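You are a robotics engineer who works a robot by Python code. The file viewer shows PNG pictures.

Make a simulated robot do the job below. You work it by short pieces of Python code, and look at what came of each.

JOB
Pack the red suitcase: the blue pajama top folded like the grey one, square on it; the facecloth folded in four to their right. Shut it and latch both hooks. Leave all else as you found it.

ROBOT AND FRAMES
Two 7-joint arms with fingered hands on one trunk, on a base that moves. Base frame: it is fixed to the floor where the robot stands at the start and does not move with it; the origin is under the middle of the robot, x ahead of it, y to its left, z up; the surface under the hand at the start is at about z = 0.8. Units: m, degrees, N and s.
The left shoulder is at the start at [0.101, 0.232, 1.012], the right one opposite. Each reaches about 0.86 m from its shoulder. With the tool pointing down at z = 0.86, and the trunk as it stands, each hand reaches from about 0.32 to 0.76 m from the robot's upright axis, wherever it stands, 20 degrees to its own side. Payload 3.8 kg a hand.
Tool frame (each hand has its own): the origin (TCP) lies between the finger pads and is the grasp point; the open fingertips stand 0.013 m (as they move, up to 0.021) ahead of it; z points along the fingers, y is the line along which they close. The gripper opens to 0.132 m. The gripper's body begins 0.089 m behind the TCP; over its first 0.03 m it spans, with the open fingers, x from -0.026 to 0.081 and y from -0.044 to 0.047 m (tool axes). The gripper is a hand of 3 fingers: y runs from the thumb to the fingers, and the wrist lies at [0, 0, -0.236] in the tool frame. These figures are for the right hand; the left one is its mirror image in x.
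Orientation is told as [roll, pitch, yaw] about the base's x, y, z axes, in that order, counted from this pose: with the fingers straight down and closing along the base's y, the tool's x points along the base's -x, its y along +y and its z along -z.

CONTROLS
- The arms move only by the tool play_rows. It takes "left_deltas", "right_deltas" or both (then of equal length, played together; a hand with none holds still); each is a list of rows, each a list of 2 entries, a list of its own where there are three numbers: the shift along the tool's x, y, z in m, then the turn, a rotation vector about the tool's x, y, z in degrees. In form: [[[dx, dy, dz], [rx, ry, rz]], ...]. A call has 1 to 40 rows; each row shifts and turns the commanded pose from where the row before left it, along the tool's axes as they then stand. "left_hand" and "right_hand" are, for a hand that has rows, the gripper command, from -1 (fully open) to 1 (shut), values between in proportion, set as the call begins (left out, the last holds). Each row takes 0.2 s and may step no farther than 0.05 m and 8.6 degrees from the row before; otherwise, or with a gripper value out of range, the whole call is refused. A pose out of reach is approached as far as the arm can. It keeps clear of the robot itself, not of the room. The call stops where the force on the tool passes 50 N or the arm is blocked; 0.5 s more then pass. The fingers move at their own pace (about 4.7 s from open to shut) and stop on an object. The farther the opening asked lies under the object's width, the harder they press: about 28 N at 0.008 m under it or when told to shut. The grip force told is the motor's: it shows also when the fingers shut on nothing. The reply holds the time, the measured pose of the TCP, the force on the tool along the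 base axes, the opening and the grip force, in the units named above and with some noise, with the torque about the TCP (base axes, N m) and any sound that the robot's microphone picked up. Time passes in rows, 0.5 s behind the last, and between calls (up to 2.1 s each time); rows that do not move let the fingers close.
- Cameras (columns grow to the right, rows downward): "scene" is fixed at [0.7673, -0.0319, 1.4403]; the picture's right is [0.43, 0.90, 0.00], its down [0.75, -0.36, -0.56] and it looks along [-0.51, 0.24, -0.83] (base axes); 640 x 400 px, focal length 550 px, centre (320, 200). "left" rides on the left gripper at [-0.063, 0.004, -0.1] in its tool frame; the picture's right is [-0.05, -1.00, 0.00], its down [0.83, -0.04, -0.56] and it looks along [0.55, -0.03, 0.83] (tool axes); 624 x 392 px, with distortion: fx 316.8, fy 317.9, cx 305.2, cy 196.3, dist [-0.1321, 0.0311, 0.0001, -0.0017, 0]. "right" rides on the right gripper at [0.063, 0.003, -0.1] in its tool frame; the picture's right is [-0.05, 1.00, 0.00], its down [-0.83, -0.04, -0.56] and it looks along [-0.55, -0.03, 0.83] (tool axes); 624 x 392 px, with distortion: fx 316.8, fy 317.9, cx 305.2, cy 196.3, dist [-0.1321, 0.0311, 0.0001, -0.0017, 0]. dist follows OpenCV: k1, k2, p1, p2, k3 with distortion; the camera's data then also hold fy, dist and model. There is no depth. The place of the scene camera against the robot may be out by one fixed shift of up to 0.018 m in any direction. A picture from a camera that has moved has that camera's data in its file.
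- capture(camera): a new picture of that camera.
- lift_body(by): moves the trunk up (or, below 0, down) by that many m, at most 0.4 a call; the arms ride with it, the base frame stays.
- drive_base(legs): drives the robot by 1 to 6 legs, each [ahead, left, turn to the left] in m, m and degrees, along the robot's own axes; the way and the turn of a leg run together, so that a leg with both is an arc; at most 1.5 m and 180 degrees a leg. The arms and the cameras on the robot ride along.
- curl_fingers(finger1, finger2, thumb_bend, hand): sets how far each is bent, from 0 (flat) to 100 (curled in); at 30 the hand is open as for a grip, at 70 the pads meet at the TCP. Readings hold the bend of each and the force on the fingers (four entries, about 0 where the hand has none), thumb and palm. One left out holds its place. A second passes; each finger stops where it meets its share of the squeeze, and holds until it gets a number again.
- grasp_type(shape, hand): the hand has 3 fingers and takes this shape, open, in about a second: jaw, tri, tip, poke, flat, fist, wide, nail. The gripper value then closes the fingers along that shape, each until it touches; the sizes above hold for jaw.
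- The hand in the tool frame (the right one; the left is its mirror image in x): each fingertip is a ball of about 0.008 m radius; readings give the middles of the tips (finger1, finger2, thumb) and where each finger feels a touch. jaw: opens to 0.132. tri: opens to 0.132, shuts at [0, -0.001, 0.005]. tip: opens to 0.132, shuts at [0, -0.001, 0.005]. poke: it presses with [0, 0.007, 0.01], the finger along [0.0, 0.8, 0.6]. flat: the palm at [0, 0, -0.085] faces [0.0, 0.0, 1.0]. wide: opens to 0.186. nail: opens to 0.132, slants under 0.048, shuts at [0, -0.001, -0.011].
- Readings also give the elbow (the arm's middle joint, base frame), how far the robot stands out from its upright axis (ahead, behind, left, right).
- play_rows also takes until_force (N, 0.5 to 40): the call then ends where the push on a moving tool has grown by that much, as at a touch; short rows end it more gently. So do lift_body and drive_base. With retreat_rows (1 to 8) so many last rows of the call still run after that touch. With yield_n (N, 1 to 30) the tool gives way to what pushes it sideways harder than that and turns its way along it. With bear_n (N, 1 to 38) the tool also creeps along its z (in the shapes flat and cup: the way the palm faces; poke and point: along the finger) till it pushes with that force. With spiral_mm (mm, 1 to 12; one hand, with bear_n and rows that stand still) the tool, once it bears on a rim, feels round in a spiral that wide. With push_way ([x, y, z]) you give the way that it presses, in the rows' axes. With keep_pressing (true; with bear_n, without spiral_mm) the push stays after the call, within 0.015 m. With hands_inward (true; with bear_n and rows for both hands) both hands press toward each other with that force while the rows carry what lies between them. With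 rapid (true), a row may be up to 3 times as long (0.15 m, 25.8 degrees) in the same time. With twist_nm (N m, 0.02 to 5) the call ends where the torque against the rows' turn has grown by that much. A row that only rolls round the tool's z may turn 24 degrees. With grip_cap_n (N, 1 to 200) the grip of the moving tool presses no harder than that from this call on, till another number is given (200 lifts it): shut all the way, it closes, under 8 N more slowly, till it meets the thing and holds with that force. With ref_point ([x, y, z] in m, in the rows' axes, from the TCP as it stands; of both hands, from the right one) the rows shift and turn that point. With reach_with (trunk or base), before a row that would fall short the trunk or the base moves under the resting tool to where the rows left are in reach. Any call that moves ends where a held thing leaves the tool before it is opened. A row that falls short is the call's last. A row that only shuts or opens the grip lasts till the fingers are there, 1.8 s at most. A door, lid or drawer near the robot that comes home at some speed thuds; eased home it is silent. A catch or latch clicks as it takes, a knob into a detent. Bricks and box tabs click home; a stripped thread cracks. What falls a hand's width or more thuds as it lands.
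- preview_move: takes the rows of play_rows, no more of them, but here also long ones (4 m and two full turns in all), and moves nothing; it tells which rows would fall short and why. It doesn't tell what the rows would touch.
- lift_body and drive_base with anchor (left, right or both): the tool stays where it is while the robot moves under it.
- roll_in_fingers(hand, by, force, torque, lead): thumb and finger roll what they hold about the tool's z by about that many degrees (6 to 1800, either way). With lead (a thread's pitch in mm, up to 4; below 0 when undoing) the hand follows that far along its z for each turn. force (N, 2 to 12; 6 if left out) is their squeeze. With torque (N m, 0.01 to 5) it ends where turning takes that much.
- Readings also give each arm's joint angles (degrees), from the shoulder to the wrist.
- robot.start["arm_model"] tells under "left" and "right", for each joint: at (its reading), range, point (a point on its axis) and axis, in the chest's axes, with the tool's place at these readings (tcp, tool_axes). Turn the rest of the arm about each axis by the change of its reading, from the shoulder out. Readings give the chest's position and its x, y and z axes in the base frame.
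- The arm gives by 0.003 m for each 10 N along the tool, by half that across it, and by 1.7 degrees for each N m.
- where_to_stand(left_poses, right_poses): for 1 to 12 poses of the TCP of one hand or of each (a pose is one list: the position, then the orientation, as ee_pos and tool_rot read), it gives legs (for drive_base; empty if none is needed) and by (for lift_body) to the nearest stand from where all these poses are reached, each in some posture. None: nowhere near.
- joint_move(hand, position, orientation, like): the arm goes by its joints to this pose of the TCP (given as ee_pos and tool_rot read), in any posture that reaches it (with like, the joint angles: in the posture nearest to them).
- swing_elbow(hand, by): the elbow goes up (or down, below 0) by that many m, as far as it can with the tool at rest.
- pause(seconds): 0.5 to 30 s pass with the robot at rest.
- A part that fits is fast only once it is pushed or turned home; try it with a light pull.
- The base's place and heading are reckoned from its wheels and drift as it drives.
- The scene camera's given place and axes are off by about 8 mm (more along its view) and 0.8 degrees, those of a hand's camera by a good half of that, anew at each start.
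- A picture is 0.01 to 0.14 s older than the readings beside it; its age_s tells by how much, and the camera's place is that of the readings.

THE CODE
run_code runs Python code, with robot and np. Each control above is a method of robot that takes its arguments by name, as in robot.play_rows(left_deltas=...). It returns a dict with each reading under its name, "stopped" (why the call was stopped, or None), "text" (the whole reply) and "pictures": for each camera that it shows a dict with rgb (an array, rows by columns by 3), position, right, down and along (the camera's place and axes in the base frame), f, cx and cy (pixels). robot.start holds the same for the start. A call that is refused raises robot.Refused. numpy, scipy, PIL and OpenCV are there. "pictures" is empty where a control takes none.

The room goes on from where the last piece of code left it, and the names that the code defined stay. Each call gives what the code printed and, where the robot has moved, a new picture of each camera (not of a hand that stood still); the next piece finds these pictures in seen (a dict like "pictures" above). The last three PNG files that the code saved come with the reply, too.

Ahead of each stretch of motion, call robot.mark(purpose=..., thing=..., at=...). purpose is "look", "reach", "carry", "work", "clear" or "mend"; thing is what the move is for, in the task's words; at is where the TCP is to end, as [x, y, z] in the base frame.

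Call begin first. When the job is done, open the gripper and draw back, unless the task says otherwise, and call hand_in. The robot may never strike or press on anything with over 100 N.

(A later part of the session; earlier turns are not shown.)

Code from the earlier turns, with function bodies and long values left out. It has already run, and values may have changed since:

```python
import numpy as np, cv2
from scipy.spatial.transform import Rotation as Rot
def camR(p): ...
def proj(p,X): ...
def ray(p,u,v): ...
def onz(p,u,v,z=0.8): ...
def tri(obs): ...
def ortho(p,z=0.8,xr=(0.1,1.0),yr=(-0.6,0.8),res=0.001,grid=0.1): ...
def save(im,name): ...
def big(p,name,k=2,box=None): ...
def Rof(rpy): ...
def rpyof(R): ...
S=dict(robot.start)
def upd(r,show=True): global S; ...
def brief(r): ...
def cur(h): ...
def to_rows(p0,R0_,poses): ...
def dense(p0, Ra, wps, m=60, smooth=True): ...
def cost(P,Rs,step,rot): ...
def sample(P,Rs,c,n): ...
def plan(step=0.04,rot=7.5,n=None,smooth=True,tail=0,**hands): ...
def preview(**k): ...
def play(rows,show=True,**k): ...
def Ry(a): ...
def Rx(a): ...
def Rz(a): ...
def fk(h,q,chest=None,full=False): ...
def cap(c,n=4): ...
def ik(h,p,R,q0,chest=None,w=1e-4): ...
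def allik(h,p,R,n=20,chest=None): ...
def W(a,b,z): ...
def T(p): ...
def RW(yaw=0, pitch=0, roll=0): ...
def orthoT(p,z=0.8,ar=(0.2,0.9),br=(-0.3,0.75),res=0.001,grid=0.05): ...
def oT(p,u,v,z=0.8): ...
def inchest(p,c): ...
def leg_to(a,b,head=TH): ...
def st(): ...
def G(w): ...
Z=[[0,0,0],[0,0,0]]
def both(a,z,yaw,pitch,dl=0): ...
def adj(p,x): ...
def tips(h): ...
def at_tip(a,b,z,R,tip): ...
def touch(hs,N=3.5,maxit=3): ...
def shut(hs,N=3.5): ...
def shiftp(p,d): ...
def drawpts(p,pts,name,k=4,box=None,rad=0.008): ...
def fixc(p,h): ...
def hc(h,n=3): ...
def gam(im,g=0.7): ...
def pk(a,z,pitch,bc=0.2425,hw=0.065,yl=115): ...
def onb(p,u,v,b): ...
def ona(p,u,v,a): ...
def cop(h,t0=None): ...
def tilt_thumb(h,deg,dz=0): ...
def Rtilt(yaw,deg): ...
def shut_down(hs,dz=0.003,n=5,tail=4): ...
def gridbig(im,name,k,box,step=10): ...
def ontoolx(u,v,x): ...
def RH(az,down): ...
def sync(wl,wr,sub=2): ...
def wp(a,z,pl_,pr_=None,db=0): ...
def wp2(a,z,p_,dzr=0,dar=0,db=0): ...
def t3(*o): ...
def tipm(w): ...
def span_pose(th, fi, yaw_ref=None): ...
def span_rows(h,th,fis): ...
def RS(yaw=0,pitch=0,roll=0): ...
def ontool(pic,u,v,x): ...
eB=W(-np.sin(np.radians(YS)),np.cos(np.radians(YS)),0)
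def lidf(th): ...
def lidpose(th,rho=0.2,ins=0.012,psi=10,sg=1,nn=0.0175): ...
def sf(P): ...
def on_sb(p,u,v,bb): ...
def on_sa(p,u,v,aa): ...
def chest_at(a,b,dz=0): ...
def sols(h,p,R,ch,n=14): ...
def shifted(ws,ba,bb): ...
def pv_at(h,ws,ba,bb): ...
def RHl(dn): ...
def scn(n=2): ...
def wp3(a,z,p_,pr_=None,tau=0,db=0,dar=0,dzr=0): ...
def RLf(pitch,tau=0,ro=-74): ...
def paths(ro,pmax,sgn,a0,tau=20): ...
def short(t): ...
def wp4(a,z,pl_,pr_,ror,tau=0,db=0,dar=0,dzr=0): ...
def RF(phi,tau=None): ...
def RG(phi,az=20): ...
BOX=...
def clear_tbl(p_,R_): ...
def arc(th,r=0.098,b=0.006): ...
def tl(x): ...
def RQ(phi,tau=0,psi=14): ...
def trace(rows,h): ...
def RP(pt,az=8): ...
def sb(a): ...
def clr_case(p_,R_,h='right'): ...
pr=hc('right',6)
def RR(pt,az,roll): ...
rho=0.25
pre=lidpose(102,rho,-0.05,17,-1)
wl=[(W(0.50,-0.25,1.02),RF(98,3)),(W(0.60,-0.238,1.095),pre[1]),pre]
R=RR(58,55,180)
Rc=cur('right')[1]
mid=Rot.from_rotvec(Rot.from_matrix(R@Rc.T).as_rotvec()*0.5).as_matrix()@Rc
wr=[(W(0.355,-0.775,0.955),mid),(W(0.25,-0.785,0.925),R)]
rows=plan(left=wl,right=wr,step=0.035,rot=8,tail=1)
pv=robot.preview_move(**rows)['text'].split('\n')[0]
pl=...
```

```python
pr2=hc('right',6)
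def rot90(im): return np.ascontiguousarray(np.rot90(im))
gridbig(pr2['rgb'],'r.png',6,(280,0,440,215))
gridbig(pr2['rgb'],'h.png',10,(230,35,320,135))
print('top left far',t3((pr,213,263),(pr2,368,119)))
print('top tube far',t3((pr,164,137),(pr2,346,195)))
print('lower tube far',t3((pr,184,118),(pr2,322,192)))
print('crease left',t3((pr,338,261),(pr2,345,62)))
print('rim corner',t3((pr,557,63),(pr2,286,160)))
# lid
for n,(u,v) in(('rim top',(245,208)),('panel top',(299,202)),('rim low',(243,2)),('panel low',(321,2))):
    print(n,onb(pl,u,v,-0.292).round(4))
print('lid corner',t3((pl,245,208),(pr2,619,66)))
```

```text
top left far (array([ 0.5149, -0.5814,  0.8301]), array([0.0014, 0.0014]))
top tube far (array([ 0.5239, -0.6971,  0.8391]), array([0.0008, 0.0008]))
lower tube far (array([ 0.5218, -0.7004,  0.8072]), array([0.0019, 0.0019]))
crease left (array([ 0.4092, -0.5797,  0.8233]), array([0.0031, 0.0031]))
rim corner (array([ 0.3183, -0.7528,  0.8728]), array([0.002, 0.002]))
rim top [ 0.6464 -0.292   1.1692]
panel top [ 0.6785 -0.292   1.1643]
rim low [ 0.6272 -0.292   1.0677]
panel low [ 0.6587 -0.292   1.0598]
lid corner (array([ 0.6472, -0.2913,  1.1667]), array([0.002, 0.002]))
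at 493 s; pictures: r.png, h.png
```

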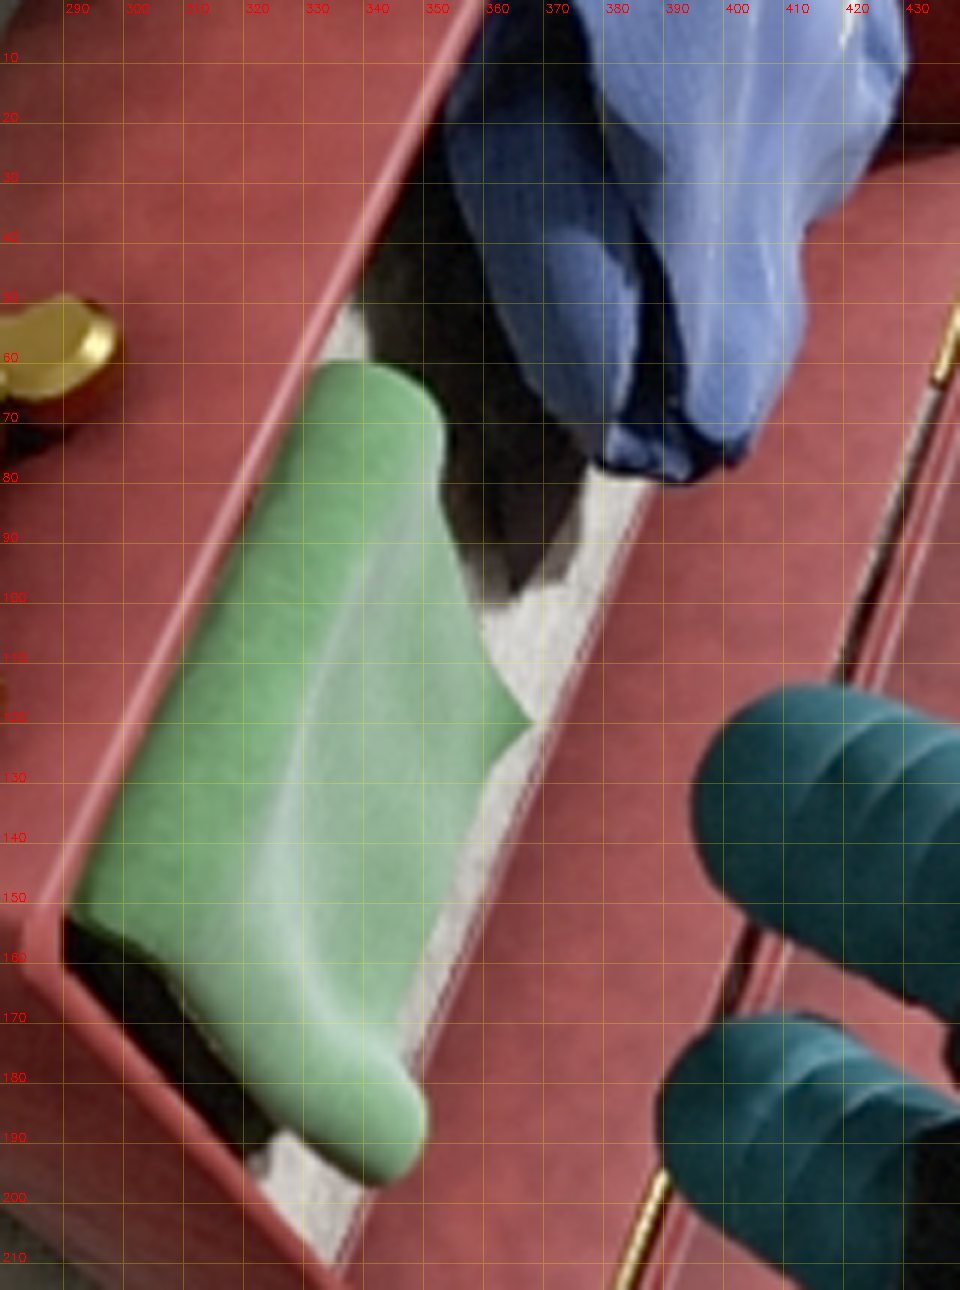

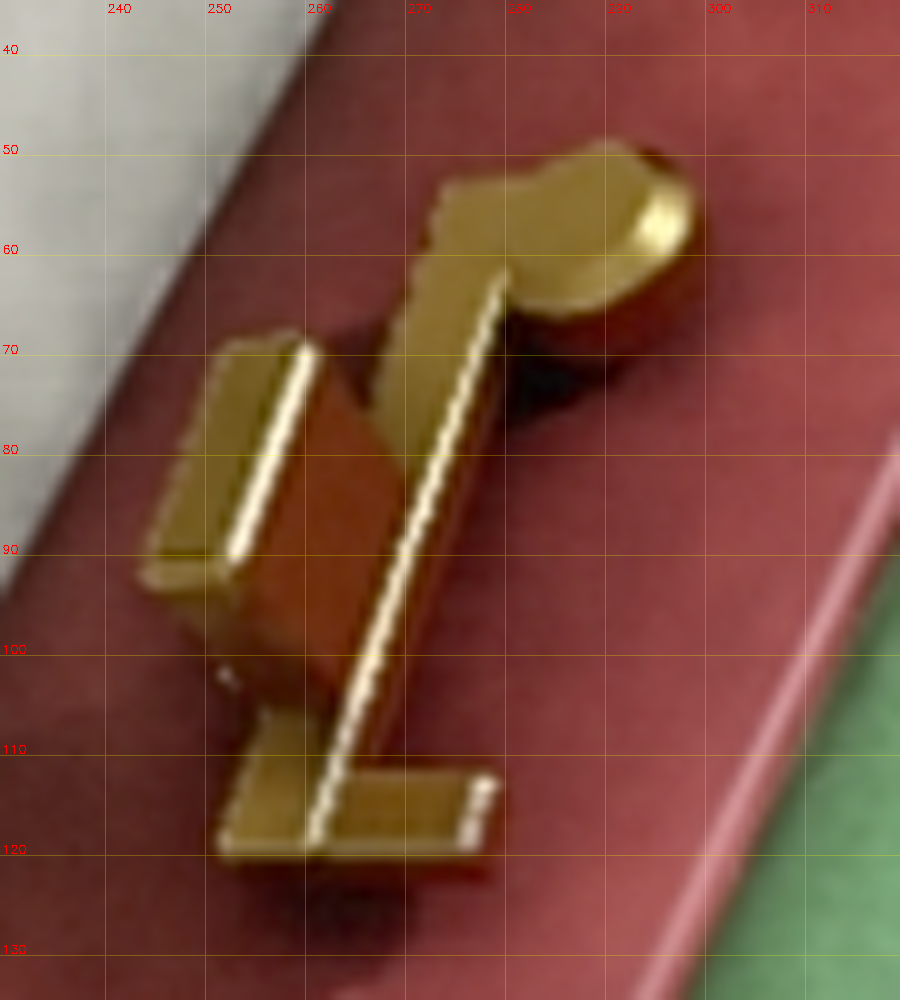

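```python
HG=W(0.590,-0.294,0.878)
pP,RPk=cur('right')
(pA,RA),wA=span_pose((0.425,-0.684,0.828),(0.510,-0.680,0.828));print(T(pA),wA)
mid=Rot.from_rotvec(Rot.from_matrix(RA@RPk.T).as_rotvec()*0.55).as_matrix()@RPk
w1=[(W(0.35,-0.735,0.95),mid),(pA+W(-0.008,-0.003,0.07),RA),(pA+W(0,0,0.03),RA),(pA,RA)]
rows=plan(right=w1,step=0.025,rot=8,tail=2)
pv=robot.preview_move(**rows)['text'].split('\n')[0];print(len(rows['right_deltas']),pv)
print([clr_case(*x) for x in trace(rows,'right')])
if pv.startswith('every'):
    robot.mark(purpose='work',thing='facecloth (pat flat)',at=list(pA))
    r=play(rows,show=False,right_hand=G(wA));print(r['stopped'],S['right_contact_force'])
    p,R=cur('right')
    w2=[(pA+W(0,0,0.035),RA),(pA+W(-0.012,-0.008,0.075),RA)]
    robot.mark(purpose='clear',thing='facecloth',at=list(w2[-1][0]))
    r=play(plan(right=w2,step=0.02,rot=8),show=False);print(r['stopped']);st()
    pr3=hc('right',4);big(gam(pr3['rgb'],0.55),'r.png',2)
```

```text
[ 0.4678 -0.682   0.8325] 0.06757766758155132
16 every row is in reach
[0.071, 0.067, 0.068, 0.074, 0.083, 0.086, 0.083, 0.081, 0.073, 0.063, 0.052, 0.038, 0.031, 0.031, 0.031, 0.031]
None [-0.7, -0.4, 3.1]
None
base [-0.0407 -0.4376] 0.0 chest [-0.039  -0.4408  1.1642]
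left [ 0.6545 -0.242   1.1187] [  90.2   77.2 -159.7] F [ 0.1 -0.9  0.8] w 0.0743
right [ 0.4559 -0.6903  0.9068] [  0.9   0.2 -87.1] F [ 0.2 -0.1 -0.3] w 0.0677
at 498 s; pictures: scene, right, r.png
```

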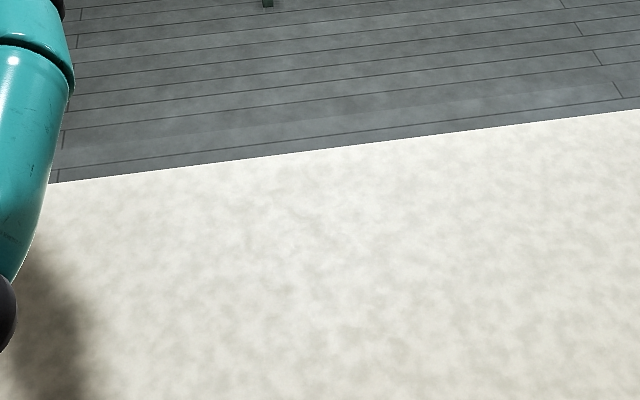

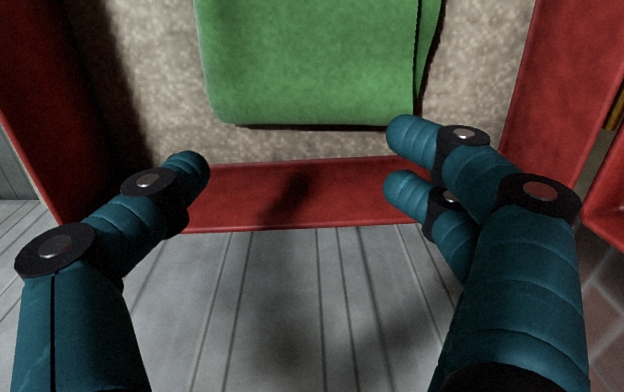

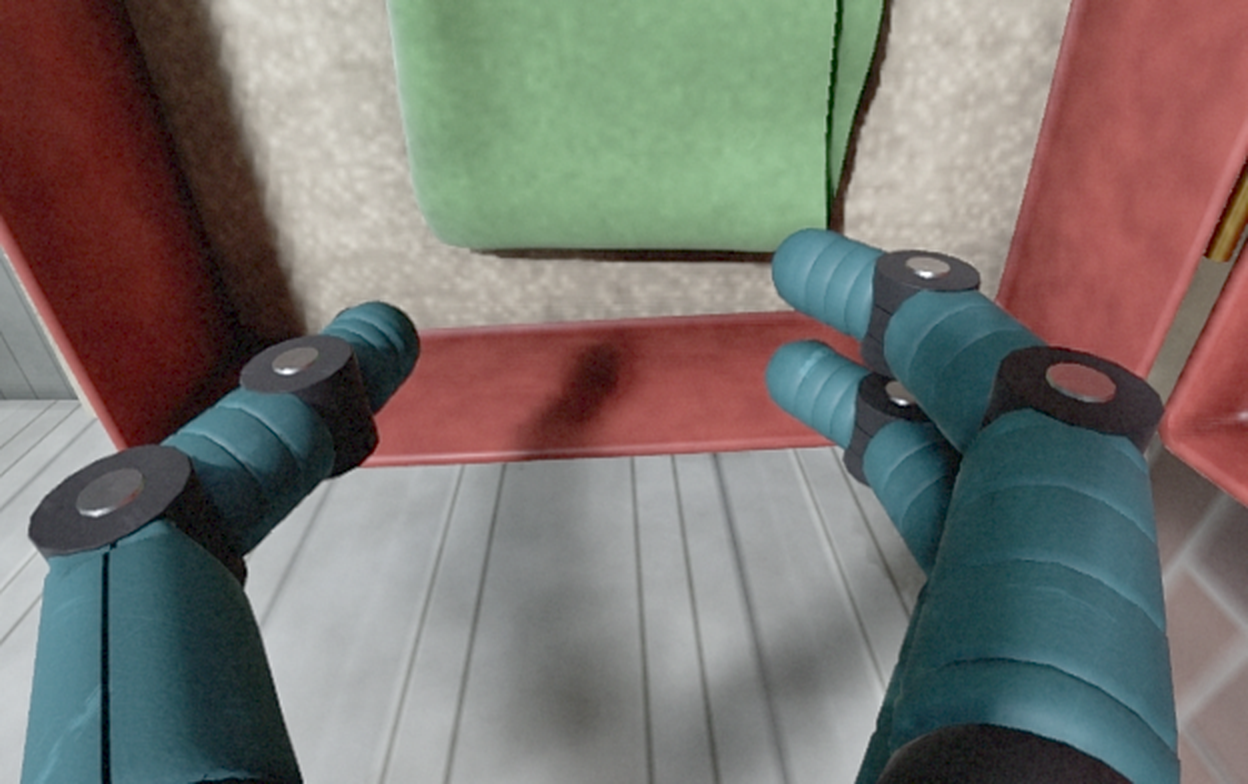

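```python
wr=[(W(0.36,-0.735,0.955),mid),(pP,RPk)]
gl=lidpose(100.7,rho,0.014,17,-1)
wl=[lidpose(100.7,rho,-0.025,17,-1),gl]
rows=plan(left=wl,right=wr,step=0.028,rot=8)
pv=robot.preview_move(**rows)['text'].split('\n')[0];print(len(rows['right_deltas']),pv)
if pv.startswith('every'):
    robot.mark(purpose='reach',thing='suitcase lid',at=list(gl[0]))
    r=play(rows,show=False,left_hand=G(0.056),right_hand=G(0.075));print(r['stopped']);st()
    pl=hc('left',3);pr4=hc('right',5)
    big(gam(pl['rgb'],0.6),'l.png',2);gridbig(pr4['rgb'],'r.png',6,(280,0,440,215))
```

```text
10 every row is in reach
None
base [-0.0407 -0.4376] 0.09999999999999964 chest [-0.0391 -0.4408  1.1642]
left [ 0.6537 -0.3044  1.1209] [  89.2   78.9 -160.7] F [ 0.5 -1.   1.2] w 0.0558
right [ 0.2513 -0.7846  0.9261] [ 58.1   0.1 -35.2] F [ 0.2 -0.5 -0.6] w 0.074
at 501 s; pictures: scene, right, left, l.png, r.png
```

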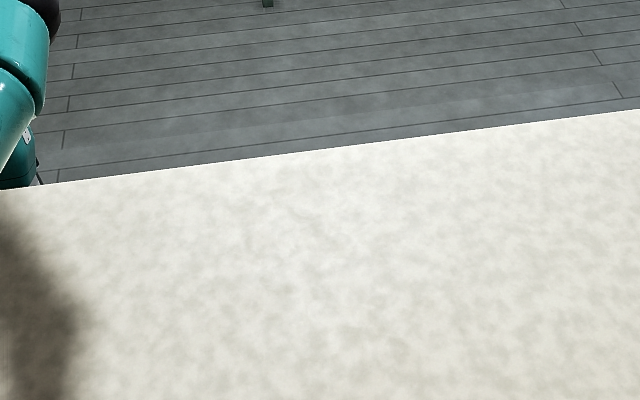

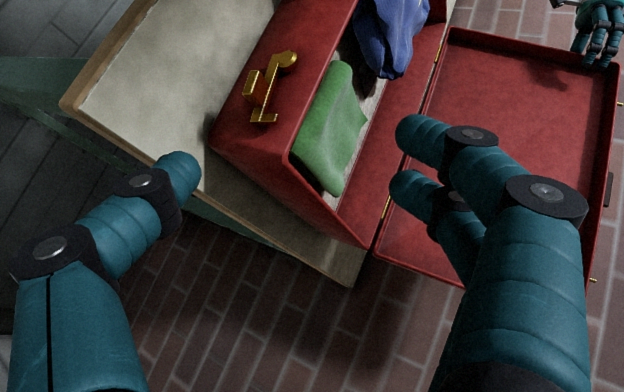

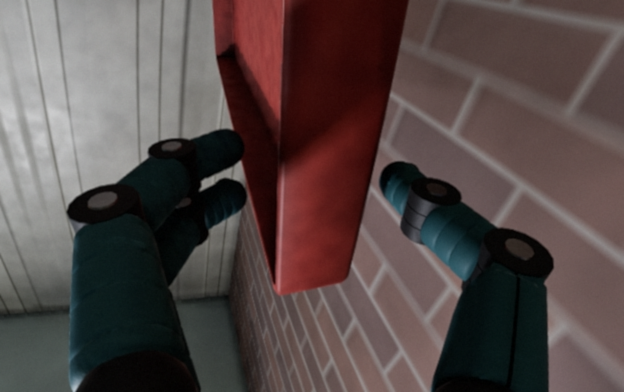

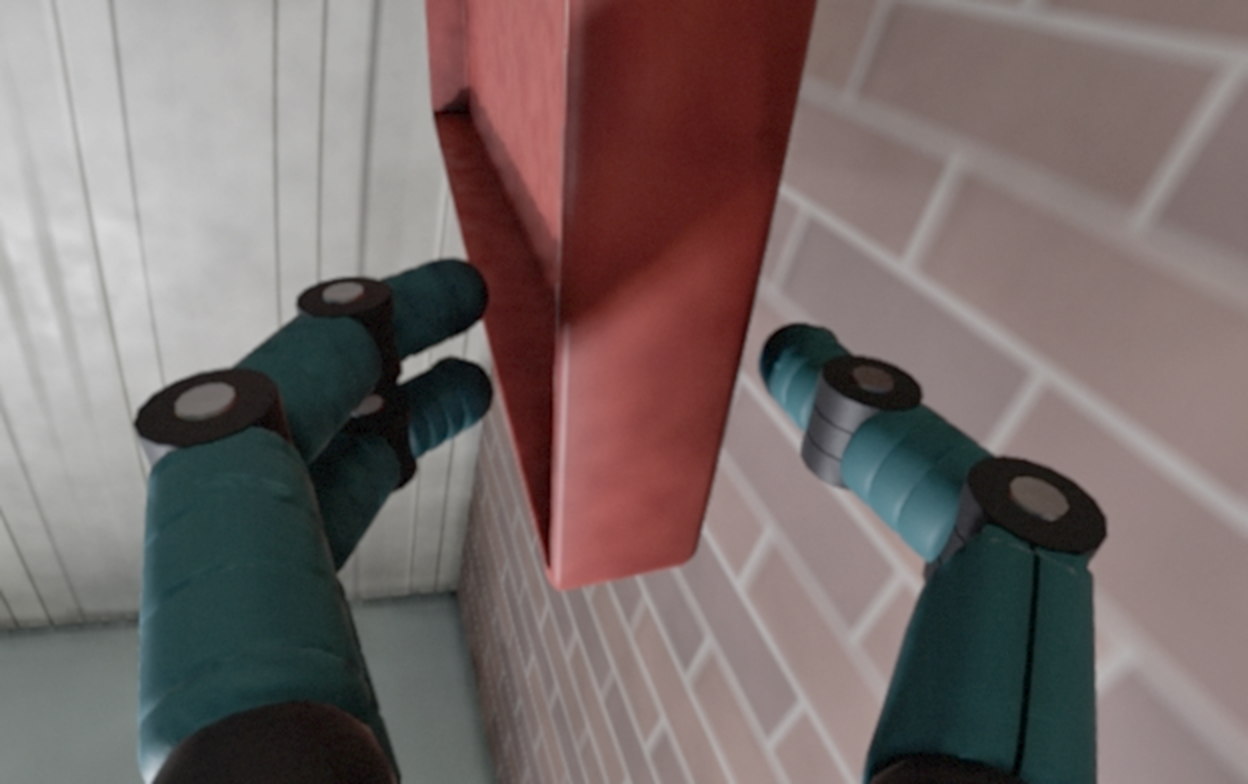

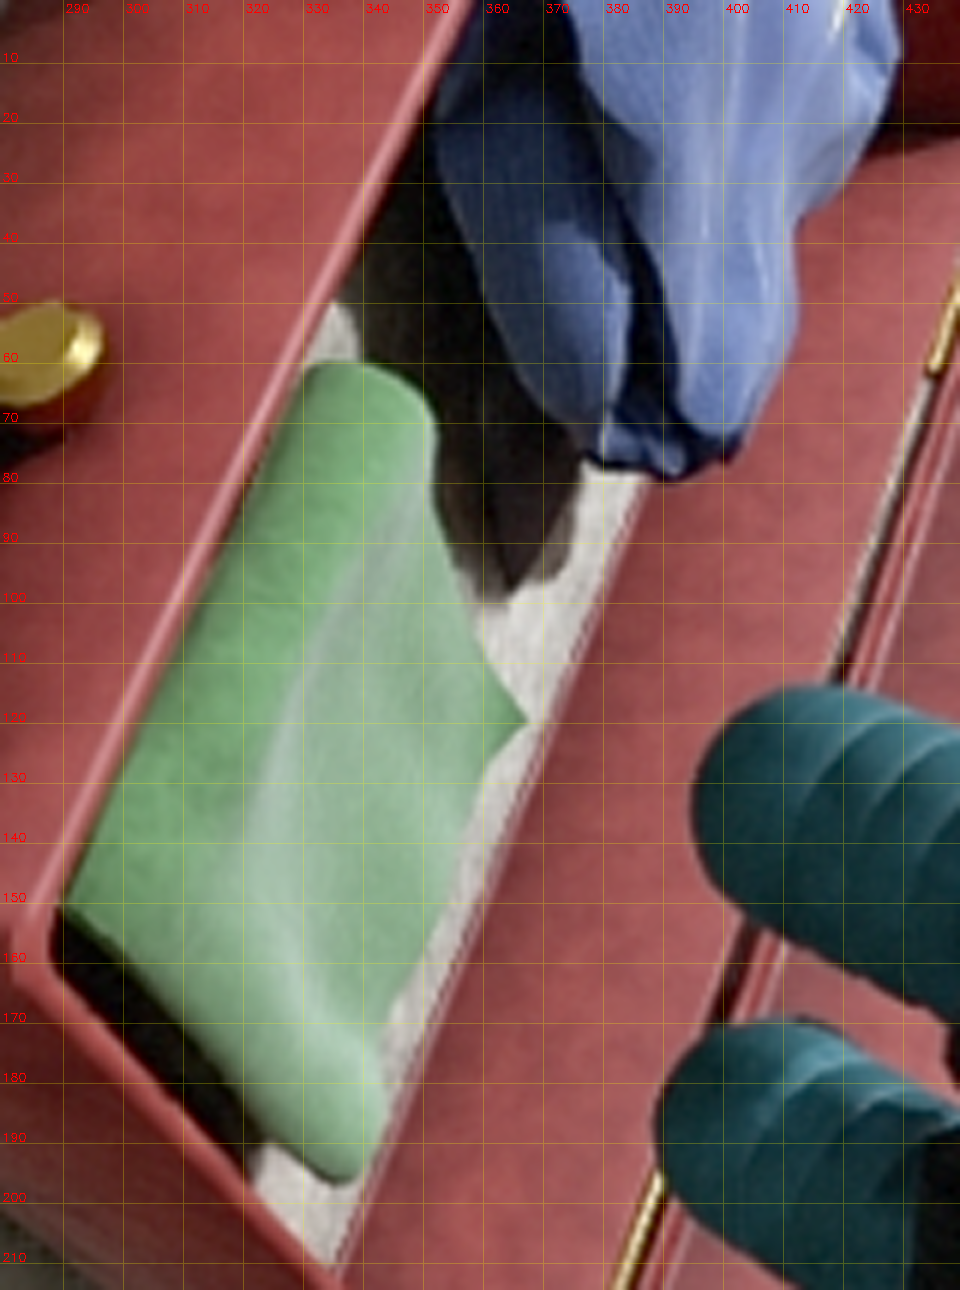

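```python
wl=[lidpose(t,rho,0.014,17,-1) for t in(100.5,97,92,85,78,70,62,55)]
robot.mark(purpose='work',thing='suitcase lid (shut)',at=list(wl[-1][0]))
r=upd(robot.play_rows(left_deltas=[Z]*2,left_hand=G(0.035),grip_cap_n=30),False);print(r['stopped'],S['left_width'],S['left_gripper_force'],S['left_contact_force'])
rows=plan(left=wl[:3],step=0.008,rot=3,smooth=False)
r=play(rows,show=False);print(r['stopped'],S['left_width'],S['left_gripper_force'],T(S['left_contact_force']).round(1),S['left_finger forces'])
if not r['stopped'] and np.linalg.norm(S['left_contact_force'])<10:
    r=play(plan(left=wl[3:],step=0.018,rot=5),show=False);print(r['stopped'],S['left_width'],S['left_gripper_force'],T(S['left_contact_force']).round(1),S['left_finger forces'])
st()
pl=hc('left',4);pr4=hc('right',3)
big(gam(pl['rgb'],0.55),'l.png',2);big(gam(pr4['rgb'],0.6),'r.png',2)
```

```text
None 0.0353 0.2 [0.3, -0.9, 1.2]
None 0.0353 0.0 [ 1.2 -0.9  0.7] [0.1, 0.1, 0.0, 0.1, 0.9, 0.0]
None 0.0342 0.0 [ 0.2 -1.3  0.3] [0.6, 0.3, 0.0, 0.0, 0.1, 0.1]
base [-0.0407 -0.4376] 0.0 chest [-0.0394 -0.4408  1.1648]
left [ 0.4617 -0.3148  1.0932] [-89.9  53.5  20.5] F [ 0.2 -1.3  0.3] w 0.0342
right [ 0.2511 -0.7844  0.9259] [ 57.9   0.1 -35.1] F [ 0.1  0.1 -0.7] w 0.074
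at 507 s; pictures: scene, left, l.png, r.png
```

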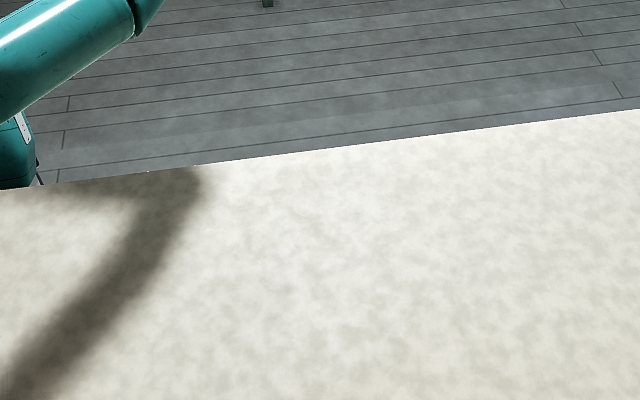

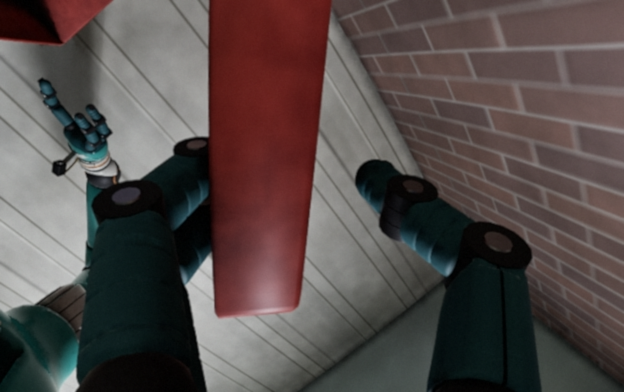

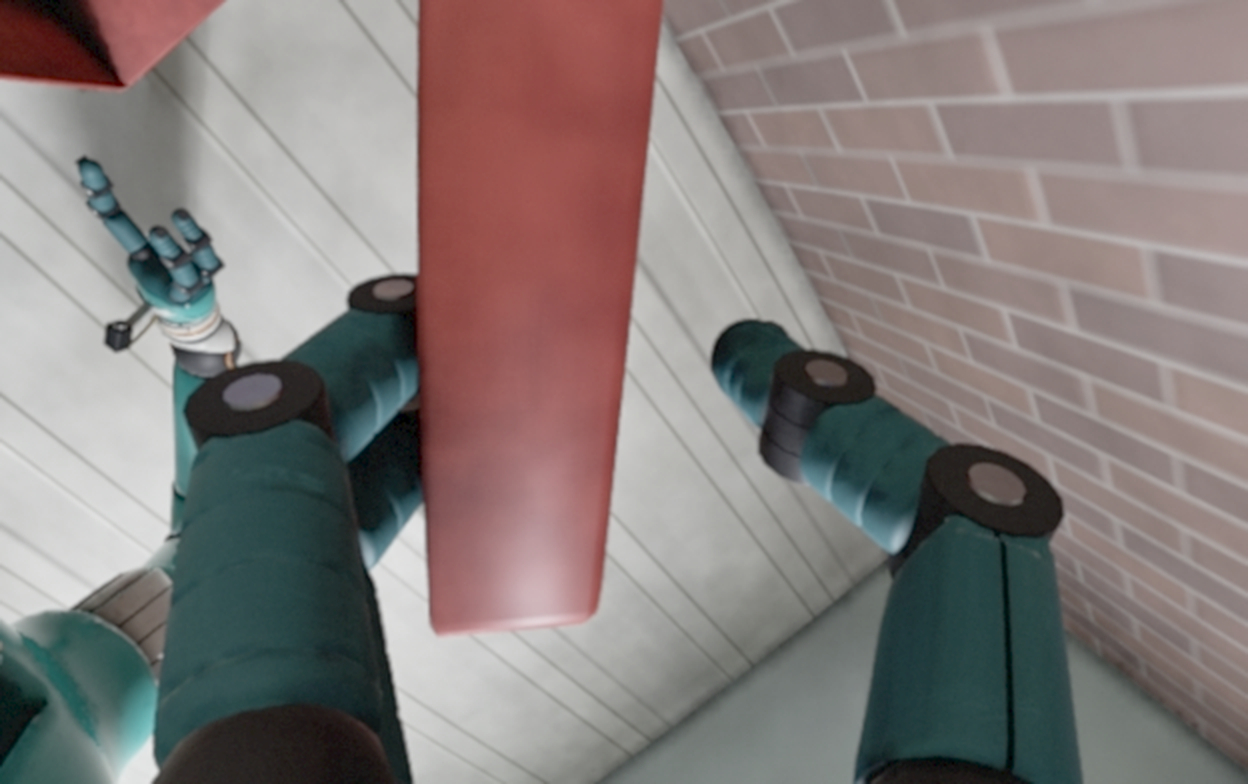

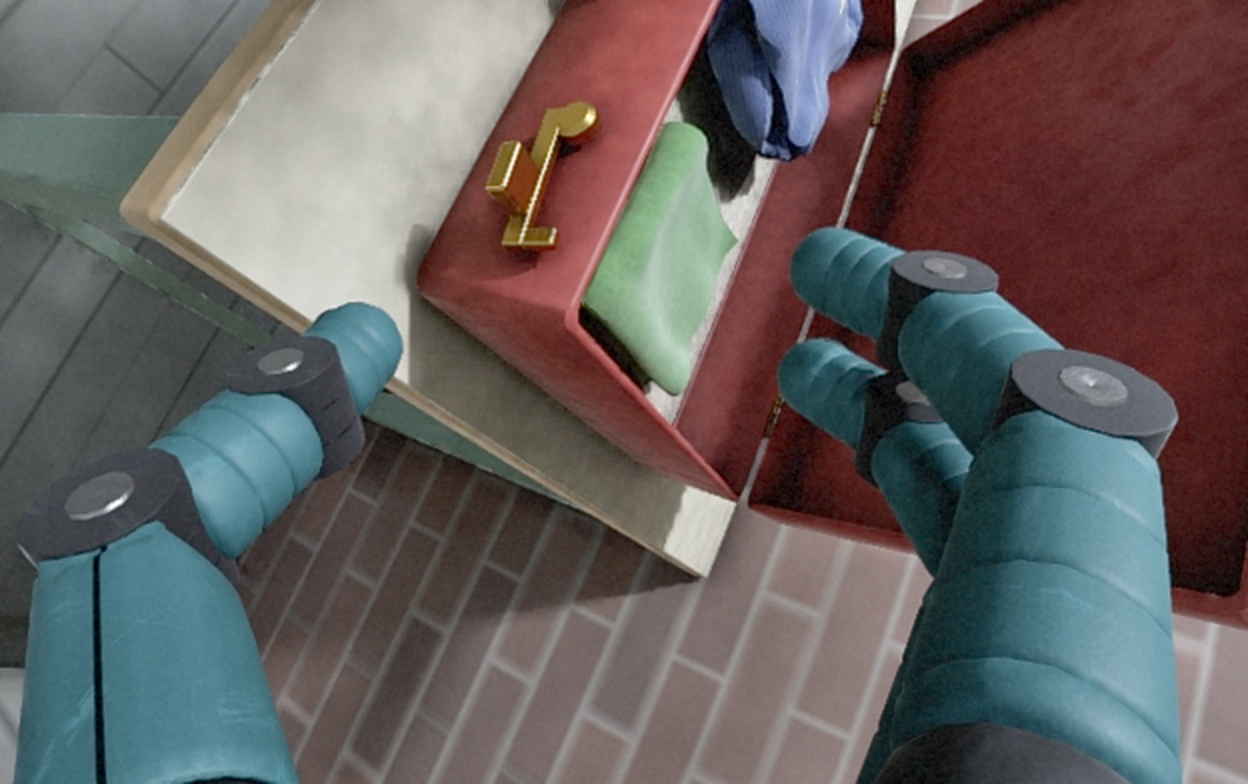

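```python
def lidF(th,inside,w,tilt,psi=17,dz=0):
    u,n=lidf(th);R=lidpose(th,rho,0,psi,-1)[1]
    R=Rot.from_rotvec(-u*np.radians(tilt)).as_matrix()@R
    F=HG+u*rho-n*0.008-eB*inside+np.array([0,0,dz])
    return F-R@tipm(w)[0],R
t=tips('left');print('now inside',[round(float(-(x-HG)@eB),4) for x in t])
print(T(lidF(0,0,0.07,15)[1][:,2]).round(2))
wl=[lidF(43,0.016,0.05,4),lidF(30,0.013,0.07,9),lidF(18,0.011,0.07,13),lidF(10,0.010,0.07,15),lidF(5.2,0.009,0.07,15)]
for p_,R_ in wl: print(T(p_).round(3),T(p_+R_@tipm(0.07)[0]).round(3))
rows=plan(left=wl,step=0.015,rot=5,tail=1)
pv=robot.preview_move(**rows)['text'].split('\n')[0];print(len(rows['left_deltas']),pv)
if pv.startswith('every') and T(lidF(0,0,0.07,15)[1][:,2])[2]<0:
    robot.mark(purpose='work',thing='suitcase lid (shut)',at=list(wl[-1][0]))
    r=play(rows,show=False,left_hand=G(0.07));print(r['stopped'],S['left_width'],T(S['left_contact_force']).round(1),S['left_finger forces']);print([l for l in r['text'].split('\n') if 'sound' in l.lower() or 'heard' in l.lower()])
    st();print([T(x).round(4) for x in tips('left')],[round(float(-(x-HG)@eB),4) for x in tips('left')])
    pl=hc('left',4);pr4=hc('right',3)
    big(gam(pl['rgb'],0.55),'l.png',2);big(gam(pr4['rgb'],0.6),'r.png',2)
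```

```text
now inside [0.0242, 0.0267, 0.0113]
[ 0.34 -0.91 -0.25]
[ 0.422 -0.31   1.068] [ 0.396 -0.322  1.035]
[ 0.389 -0.314  1.035] [ 0.371 -0.319  0.996]
[ 0.362 -0.319  0.99 ] [ 0.351 -0.318  0.948]
[ 0.349 -0.322  0.957] [ 0.343 -0.318  0.914]
[ 0.344 -0.322  0.936] [ 0.341 -0.317  0.893]
15 every row is in reach
None 0.0709 [ 0.6 -3.1 -1.5] [2.8, 0.1, 0.0, 0.0, 0.0, 0.0]
[]
base [-0.0407 -0.4376] 0.0 chest [-0.0391 -0.4409  1.1648]
left [ 0.3434 -0.3222  0.9354] [-75.8   1.1  19.3] F [ 0.6 -3.1 -1.5] w 0.0709
right [ 0.2514 -0.7845  0.9258] [ 57.8   0.1 -35.1] F [ 0.1 -0.2 -0.2] w 0.074
[array([ 0.3519, -0.3134,  0.8923]), array([ 0.329 , -0.3211,  0.8922]), array([ 0.3495, -0.337 ,  0.9763])] [0.0061, 0.0125, 0.0295]
at 510 s; pictures: scene, left, l.png, r.png
```

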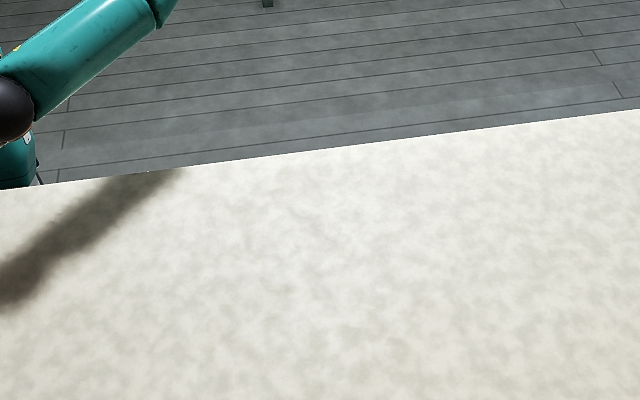

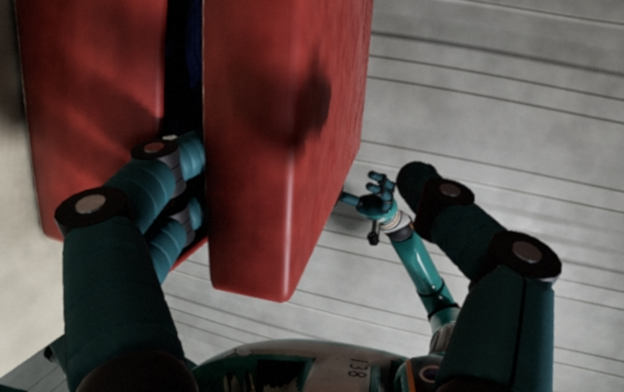

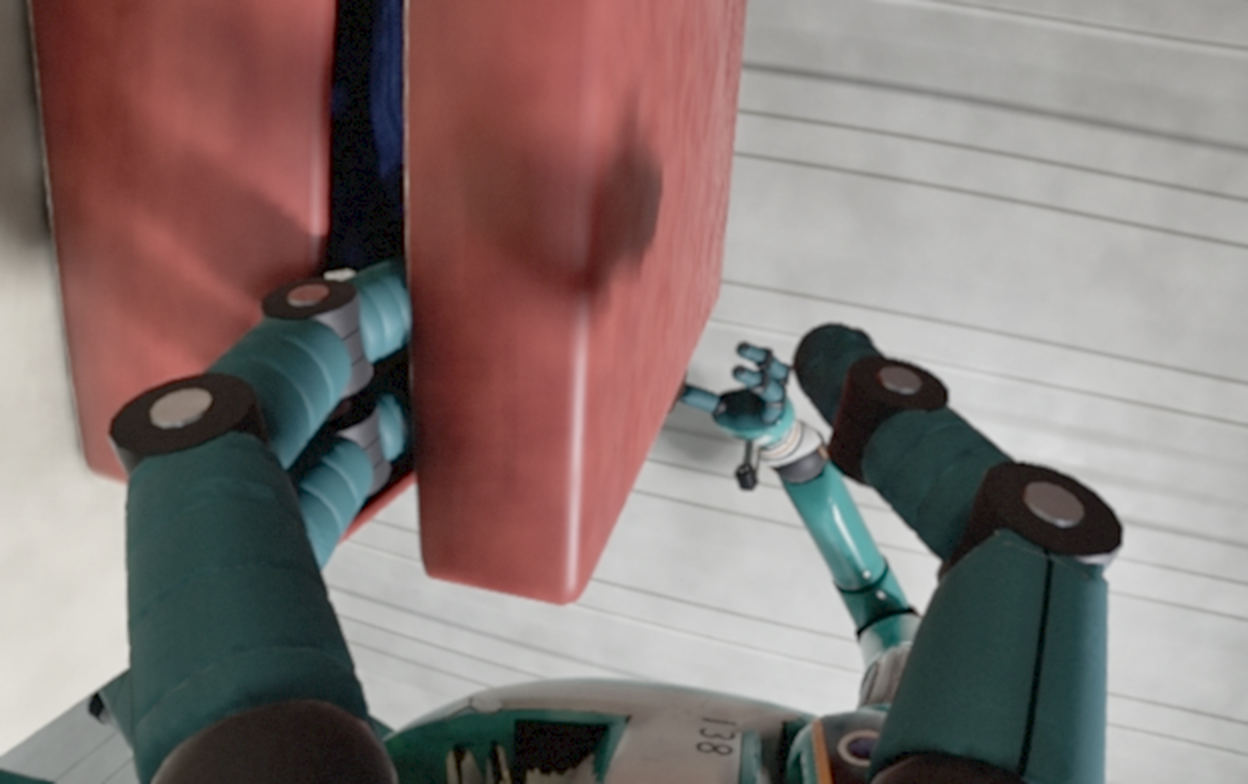

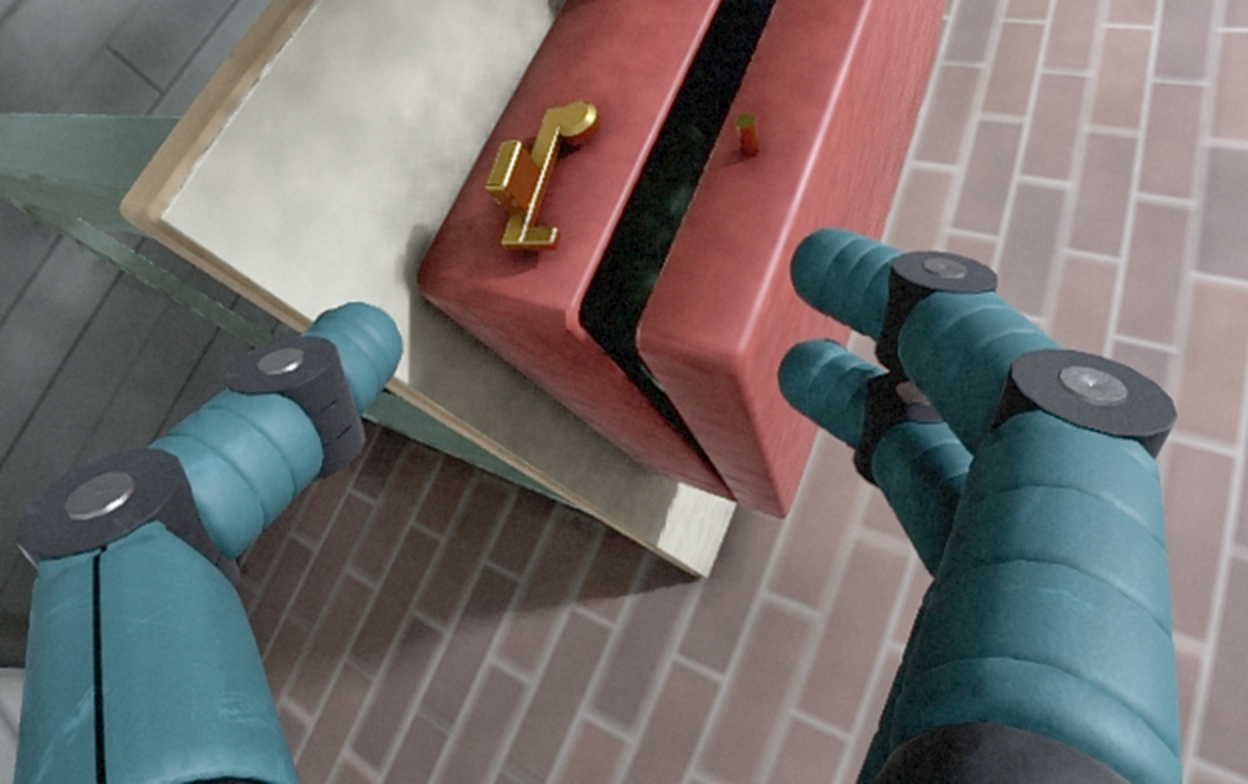

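```python
p,R=cur('left');f2=tips('left')[1];i0=float(-(f2-HG)@eB);z0=f2[2]
wl=[(p+eB*(i0-i)+np.array([0,0,z-z0]),R) for i,z in((0.005,0.886),(-0.001,0.885),(-0.005,0.883),(-0.008,0.8795),(-0.013,0.878))]
robot.mark(purpose='work',thing='suitcase lid (ease shut)',at=list(wl[-1][0]))
r=play(plan(left=wl,step=0.0022,smooth=False,tail=1),show=False);print(r['text'][:900])
pl=hc('left',4);pr4=hc('right',5)
big(gam(pl['rgb'],0.55),'l.png',2);big(gam(pr4['rgb'],0.6),'r.png',2)
```

```text
clock: 513.1
left_ee_pos: [0.2487, -0.3773, 0.9228]
left_tool_rot: [-75.5, 1.1, 3.7]
left_contact_force: [0.4, -0.5, 4.0]
left_wrist_torque: [0.13, 0.05, 0.01]
left_width: 0.0698
left_gripper_force: 0.1
left_shape: jaw
left_bend: [49.0, 50.0, 49.0]
left_finger forces: [0.0, 6.9, 0.0, 0.0, 0.1, 0.1]
left_fingertips: [[-0.0118, 0.0429, 0.0052], [0.0116, 0.042, 0.0051], [-0.0001, -0.0436, 0.0055]]
left_touch: [-, [0.0164, 0.0434, 0.0125], -]
left_joint angles: [11.9, 67.1, -20.3, 121.7, -51.3, 31.6, -74.0]
left_elbow: [0.0491, 0.082, 1.022]
right_ee_pos: [0.0296, -0.8231, 0.9257]
right_tool_rot: [57.8, 0.1, -50.8]
right_contact_force: [0.1, -0.5, -0.4]
right_wrist_torque: [0.06, -0.03, 0.07]
right_width: 0.074
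right_gripper_force: 0.1
right_shape: jaw
right_bend: [47.0, 48.0, 48.0]
right_finger forces: [0.0, 0.0, 0.0, 0.1, 0.0, 0.1]
right_fingertips: [[0.0116, 0.0452, 0.0047], [-0.0122, 0.0
at 513 s; pictures: scene, left, l.png, r.png
```

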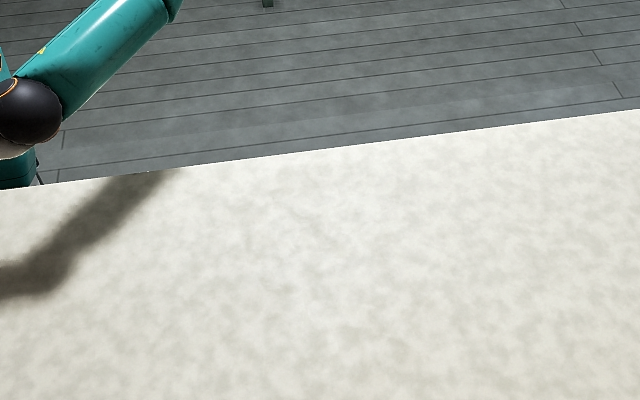

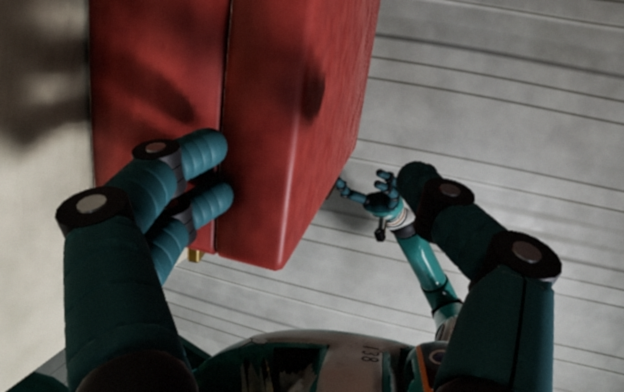

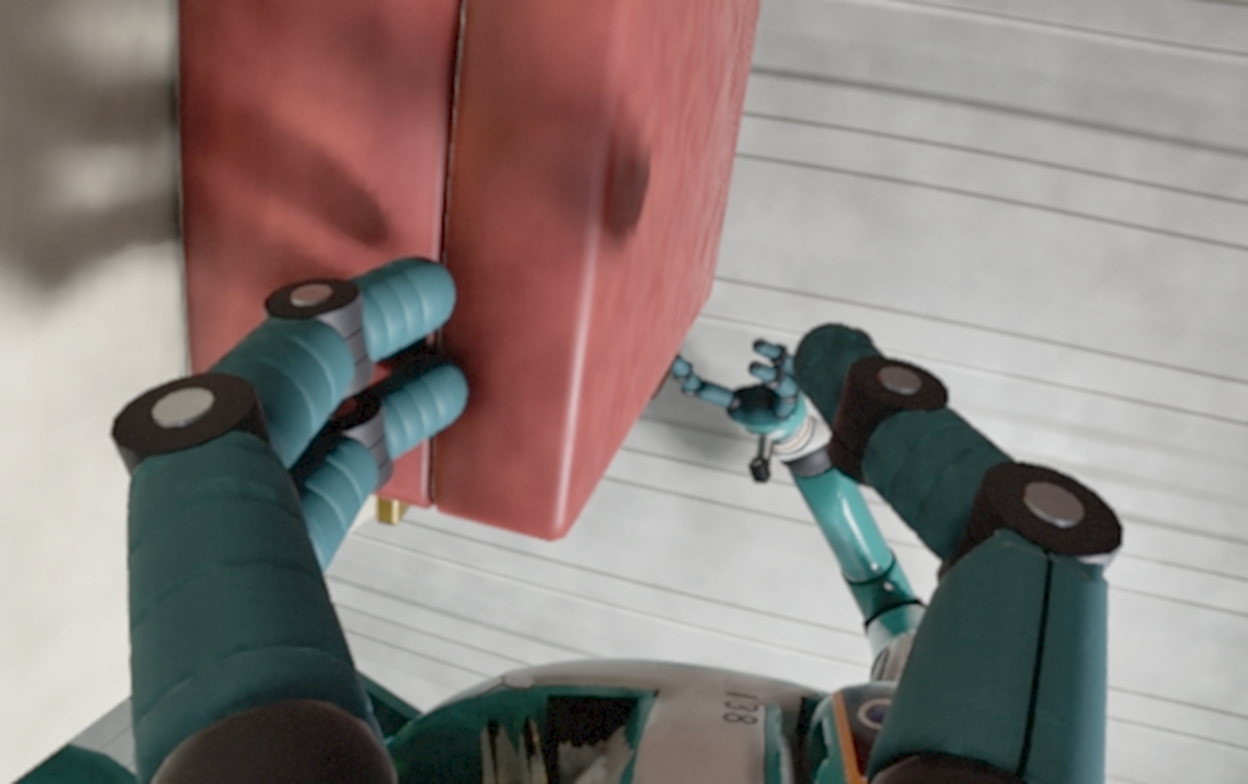

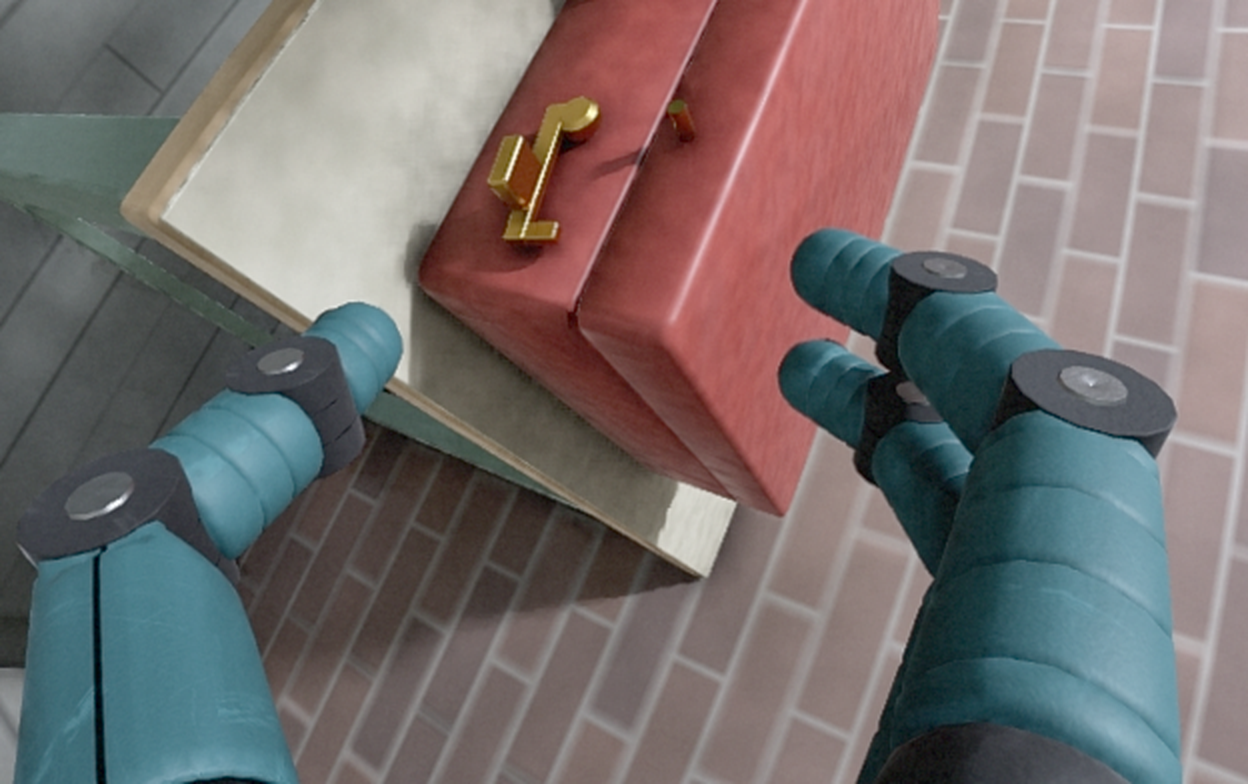

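```python
gridbig(pr['rgb'],'a.png',12,(520,85,580,150),5)
gridbig(pr4['rgb'],'h.png',8,(230,35,360,135))
print('tab outer',t3((pr,554,106),(pr2,252,91)),'tab inner',t3((pr,545,133),(pr2,260,69)))
print('bottom corner',oT(pr4,209,144,0.801).round(4),'bottom edge',oT(pr4,280,2,0.801).round(4),'seam',oT(pr4,356,2,0.875).round(4),oT(pr4,288,152,0.875).round(4))
print('table edge',oT(pr4,76,100,0.801).round(3),oT(pr4,155,2,0.801).round(3),'right end',oT(pr4,367,252,0.801).round(3))
```

```text
tab outer (array([ 0.2884, -0.7241,  0.8455]), array([0.0021, 0.0021])) tab inner (array([ 0.2864, -0.7068,  0.8438]), array([0.0027, 0.0027]))
bottom corner [ 0.3178 -0.7562  0.801 ] bottom edge [ 0.3044 -0.6156  0.801 ] seam [ 0.3036 -0.6203  0.875 ] [ 0.3123 -0.7504  0.875 ]
table edge [ 0.224 -0.787  0.801] [ 0.226 -0.713  0.801] right end [ 0.871 -0.698  0.801]
at 513 s; pictures: a.png, h.png
```

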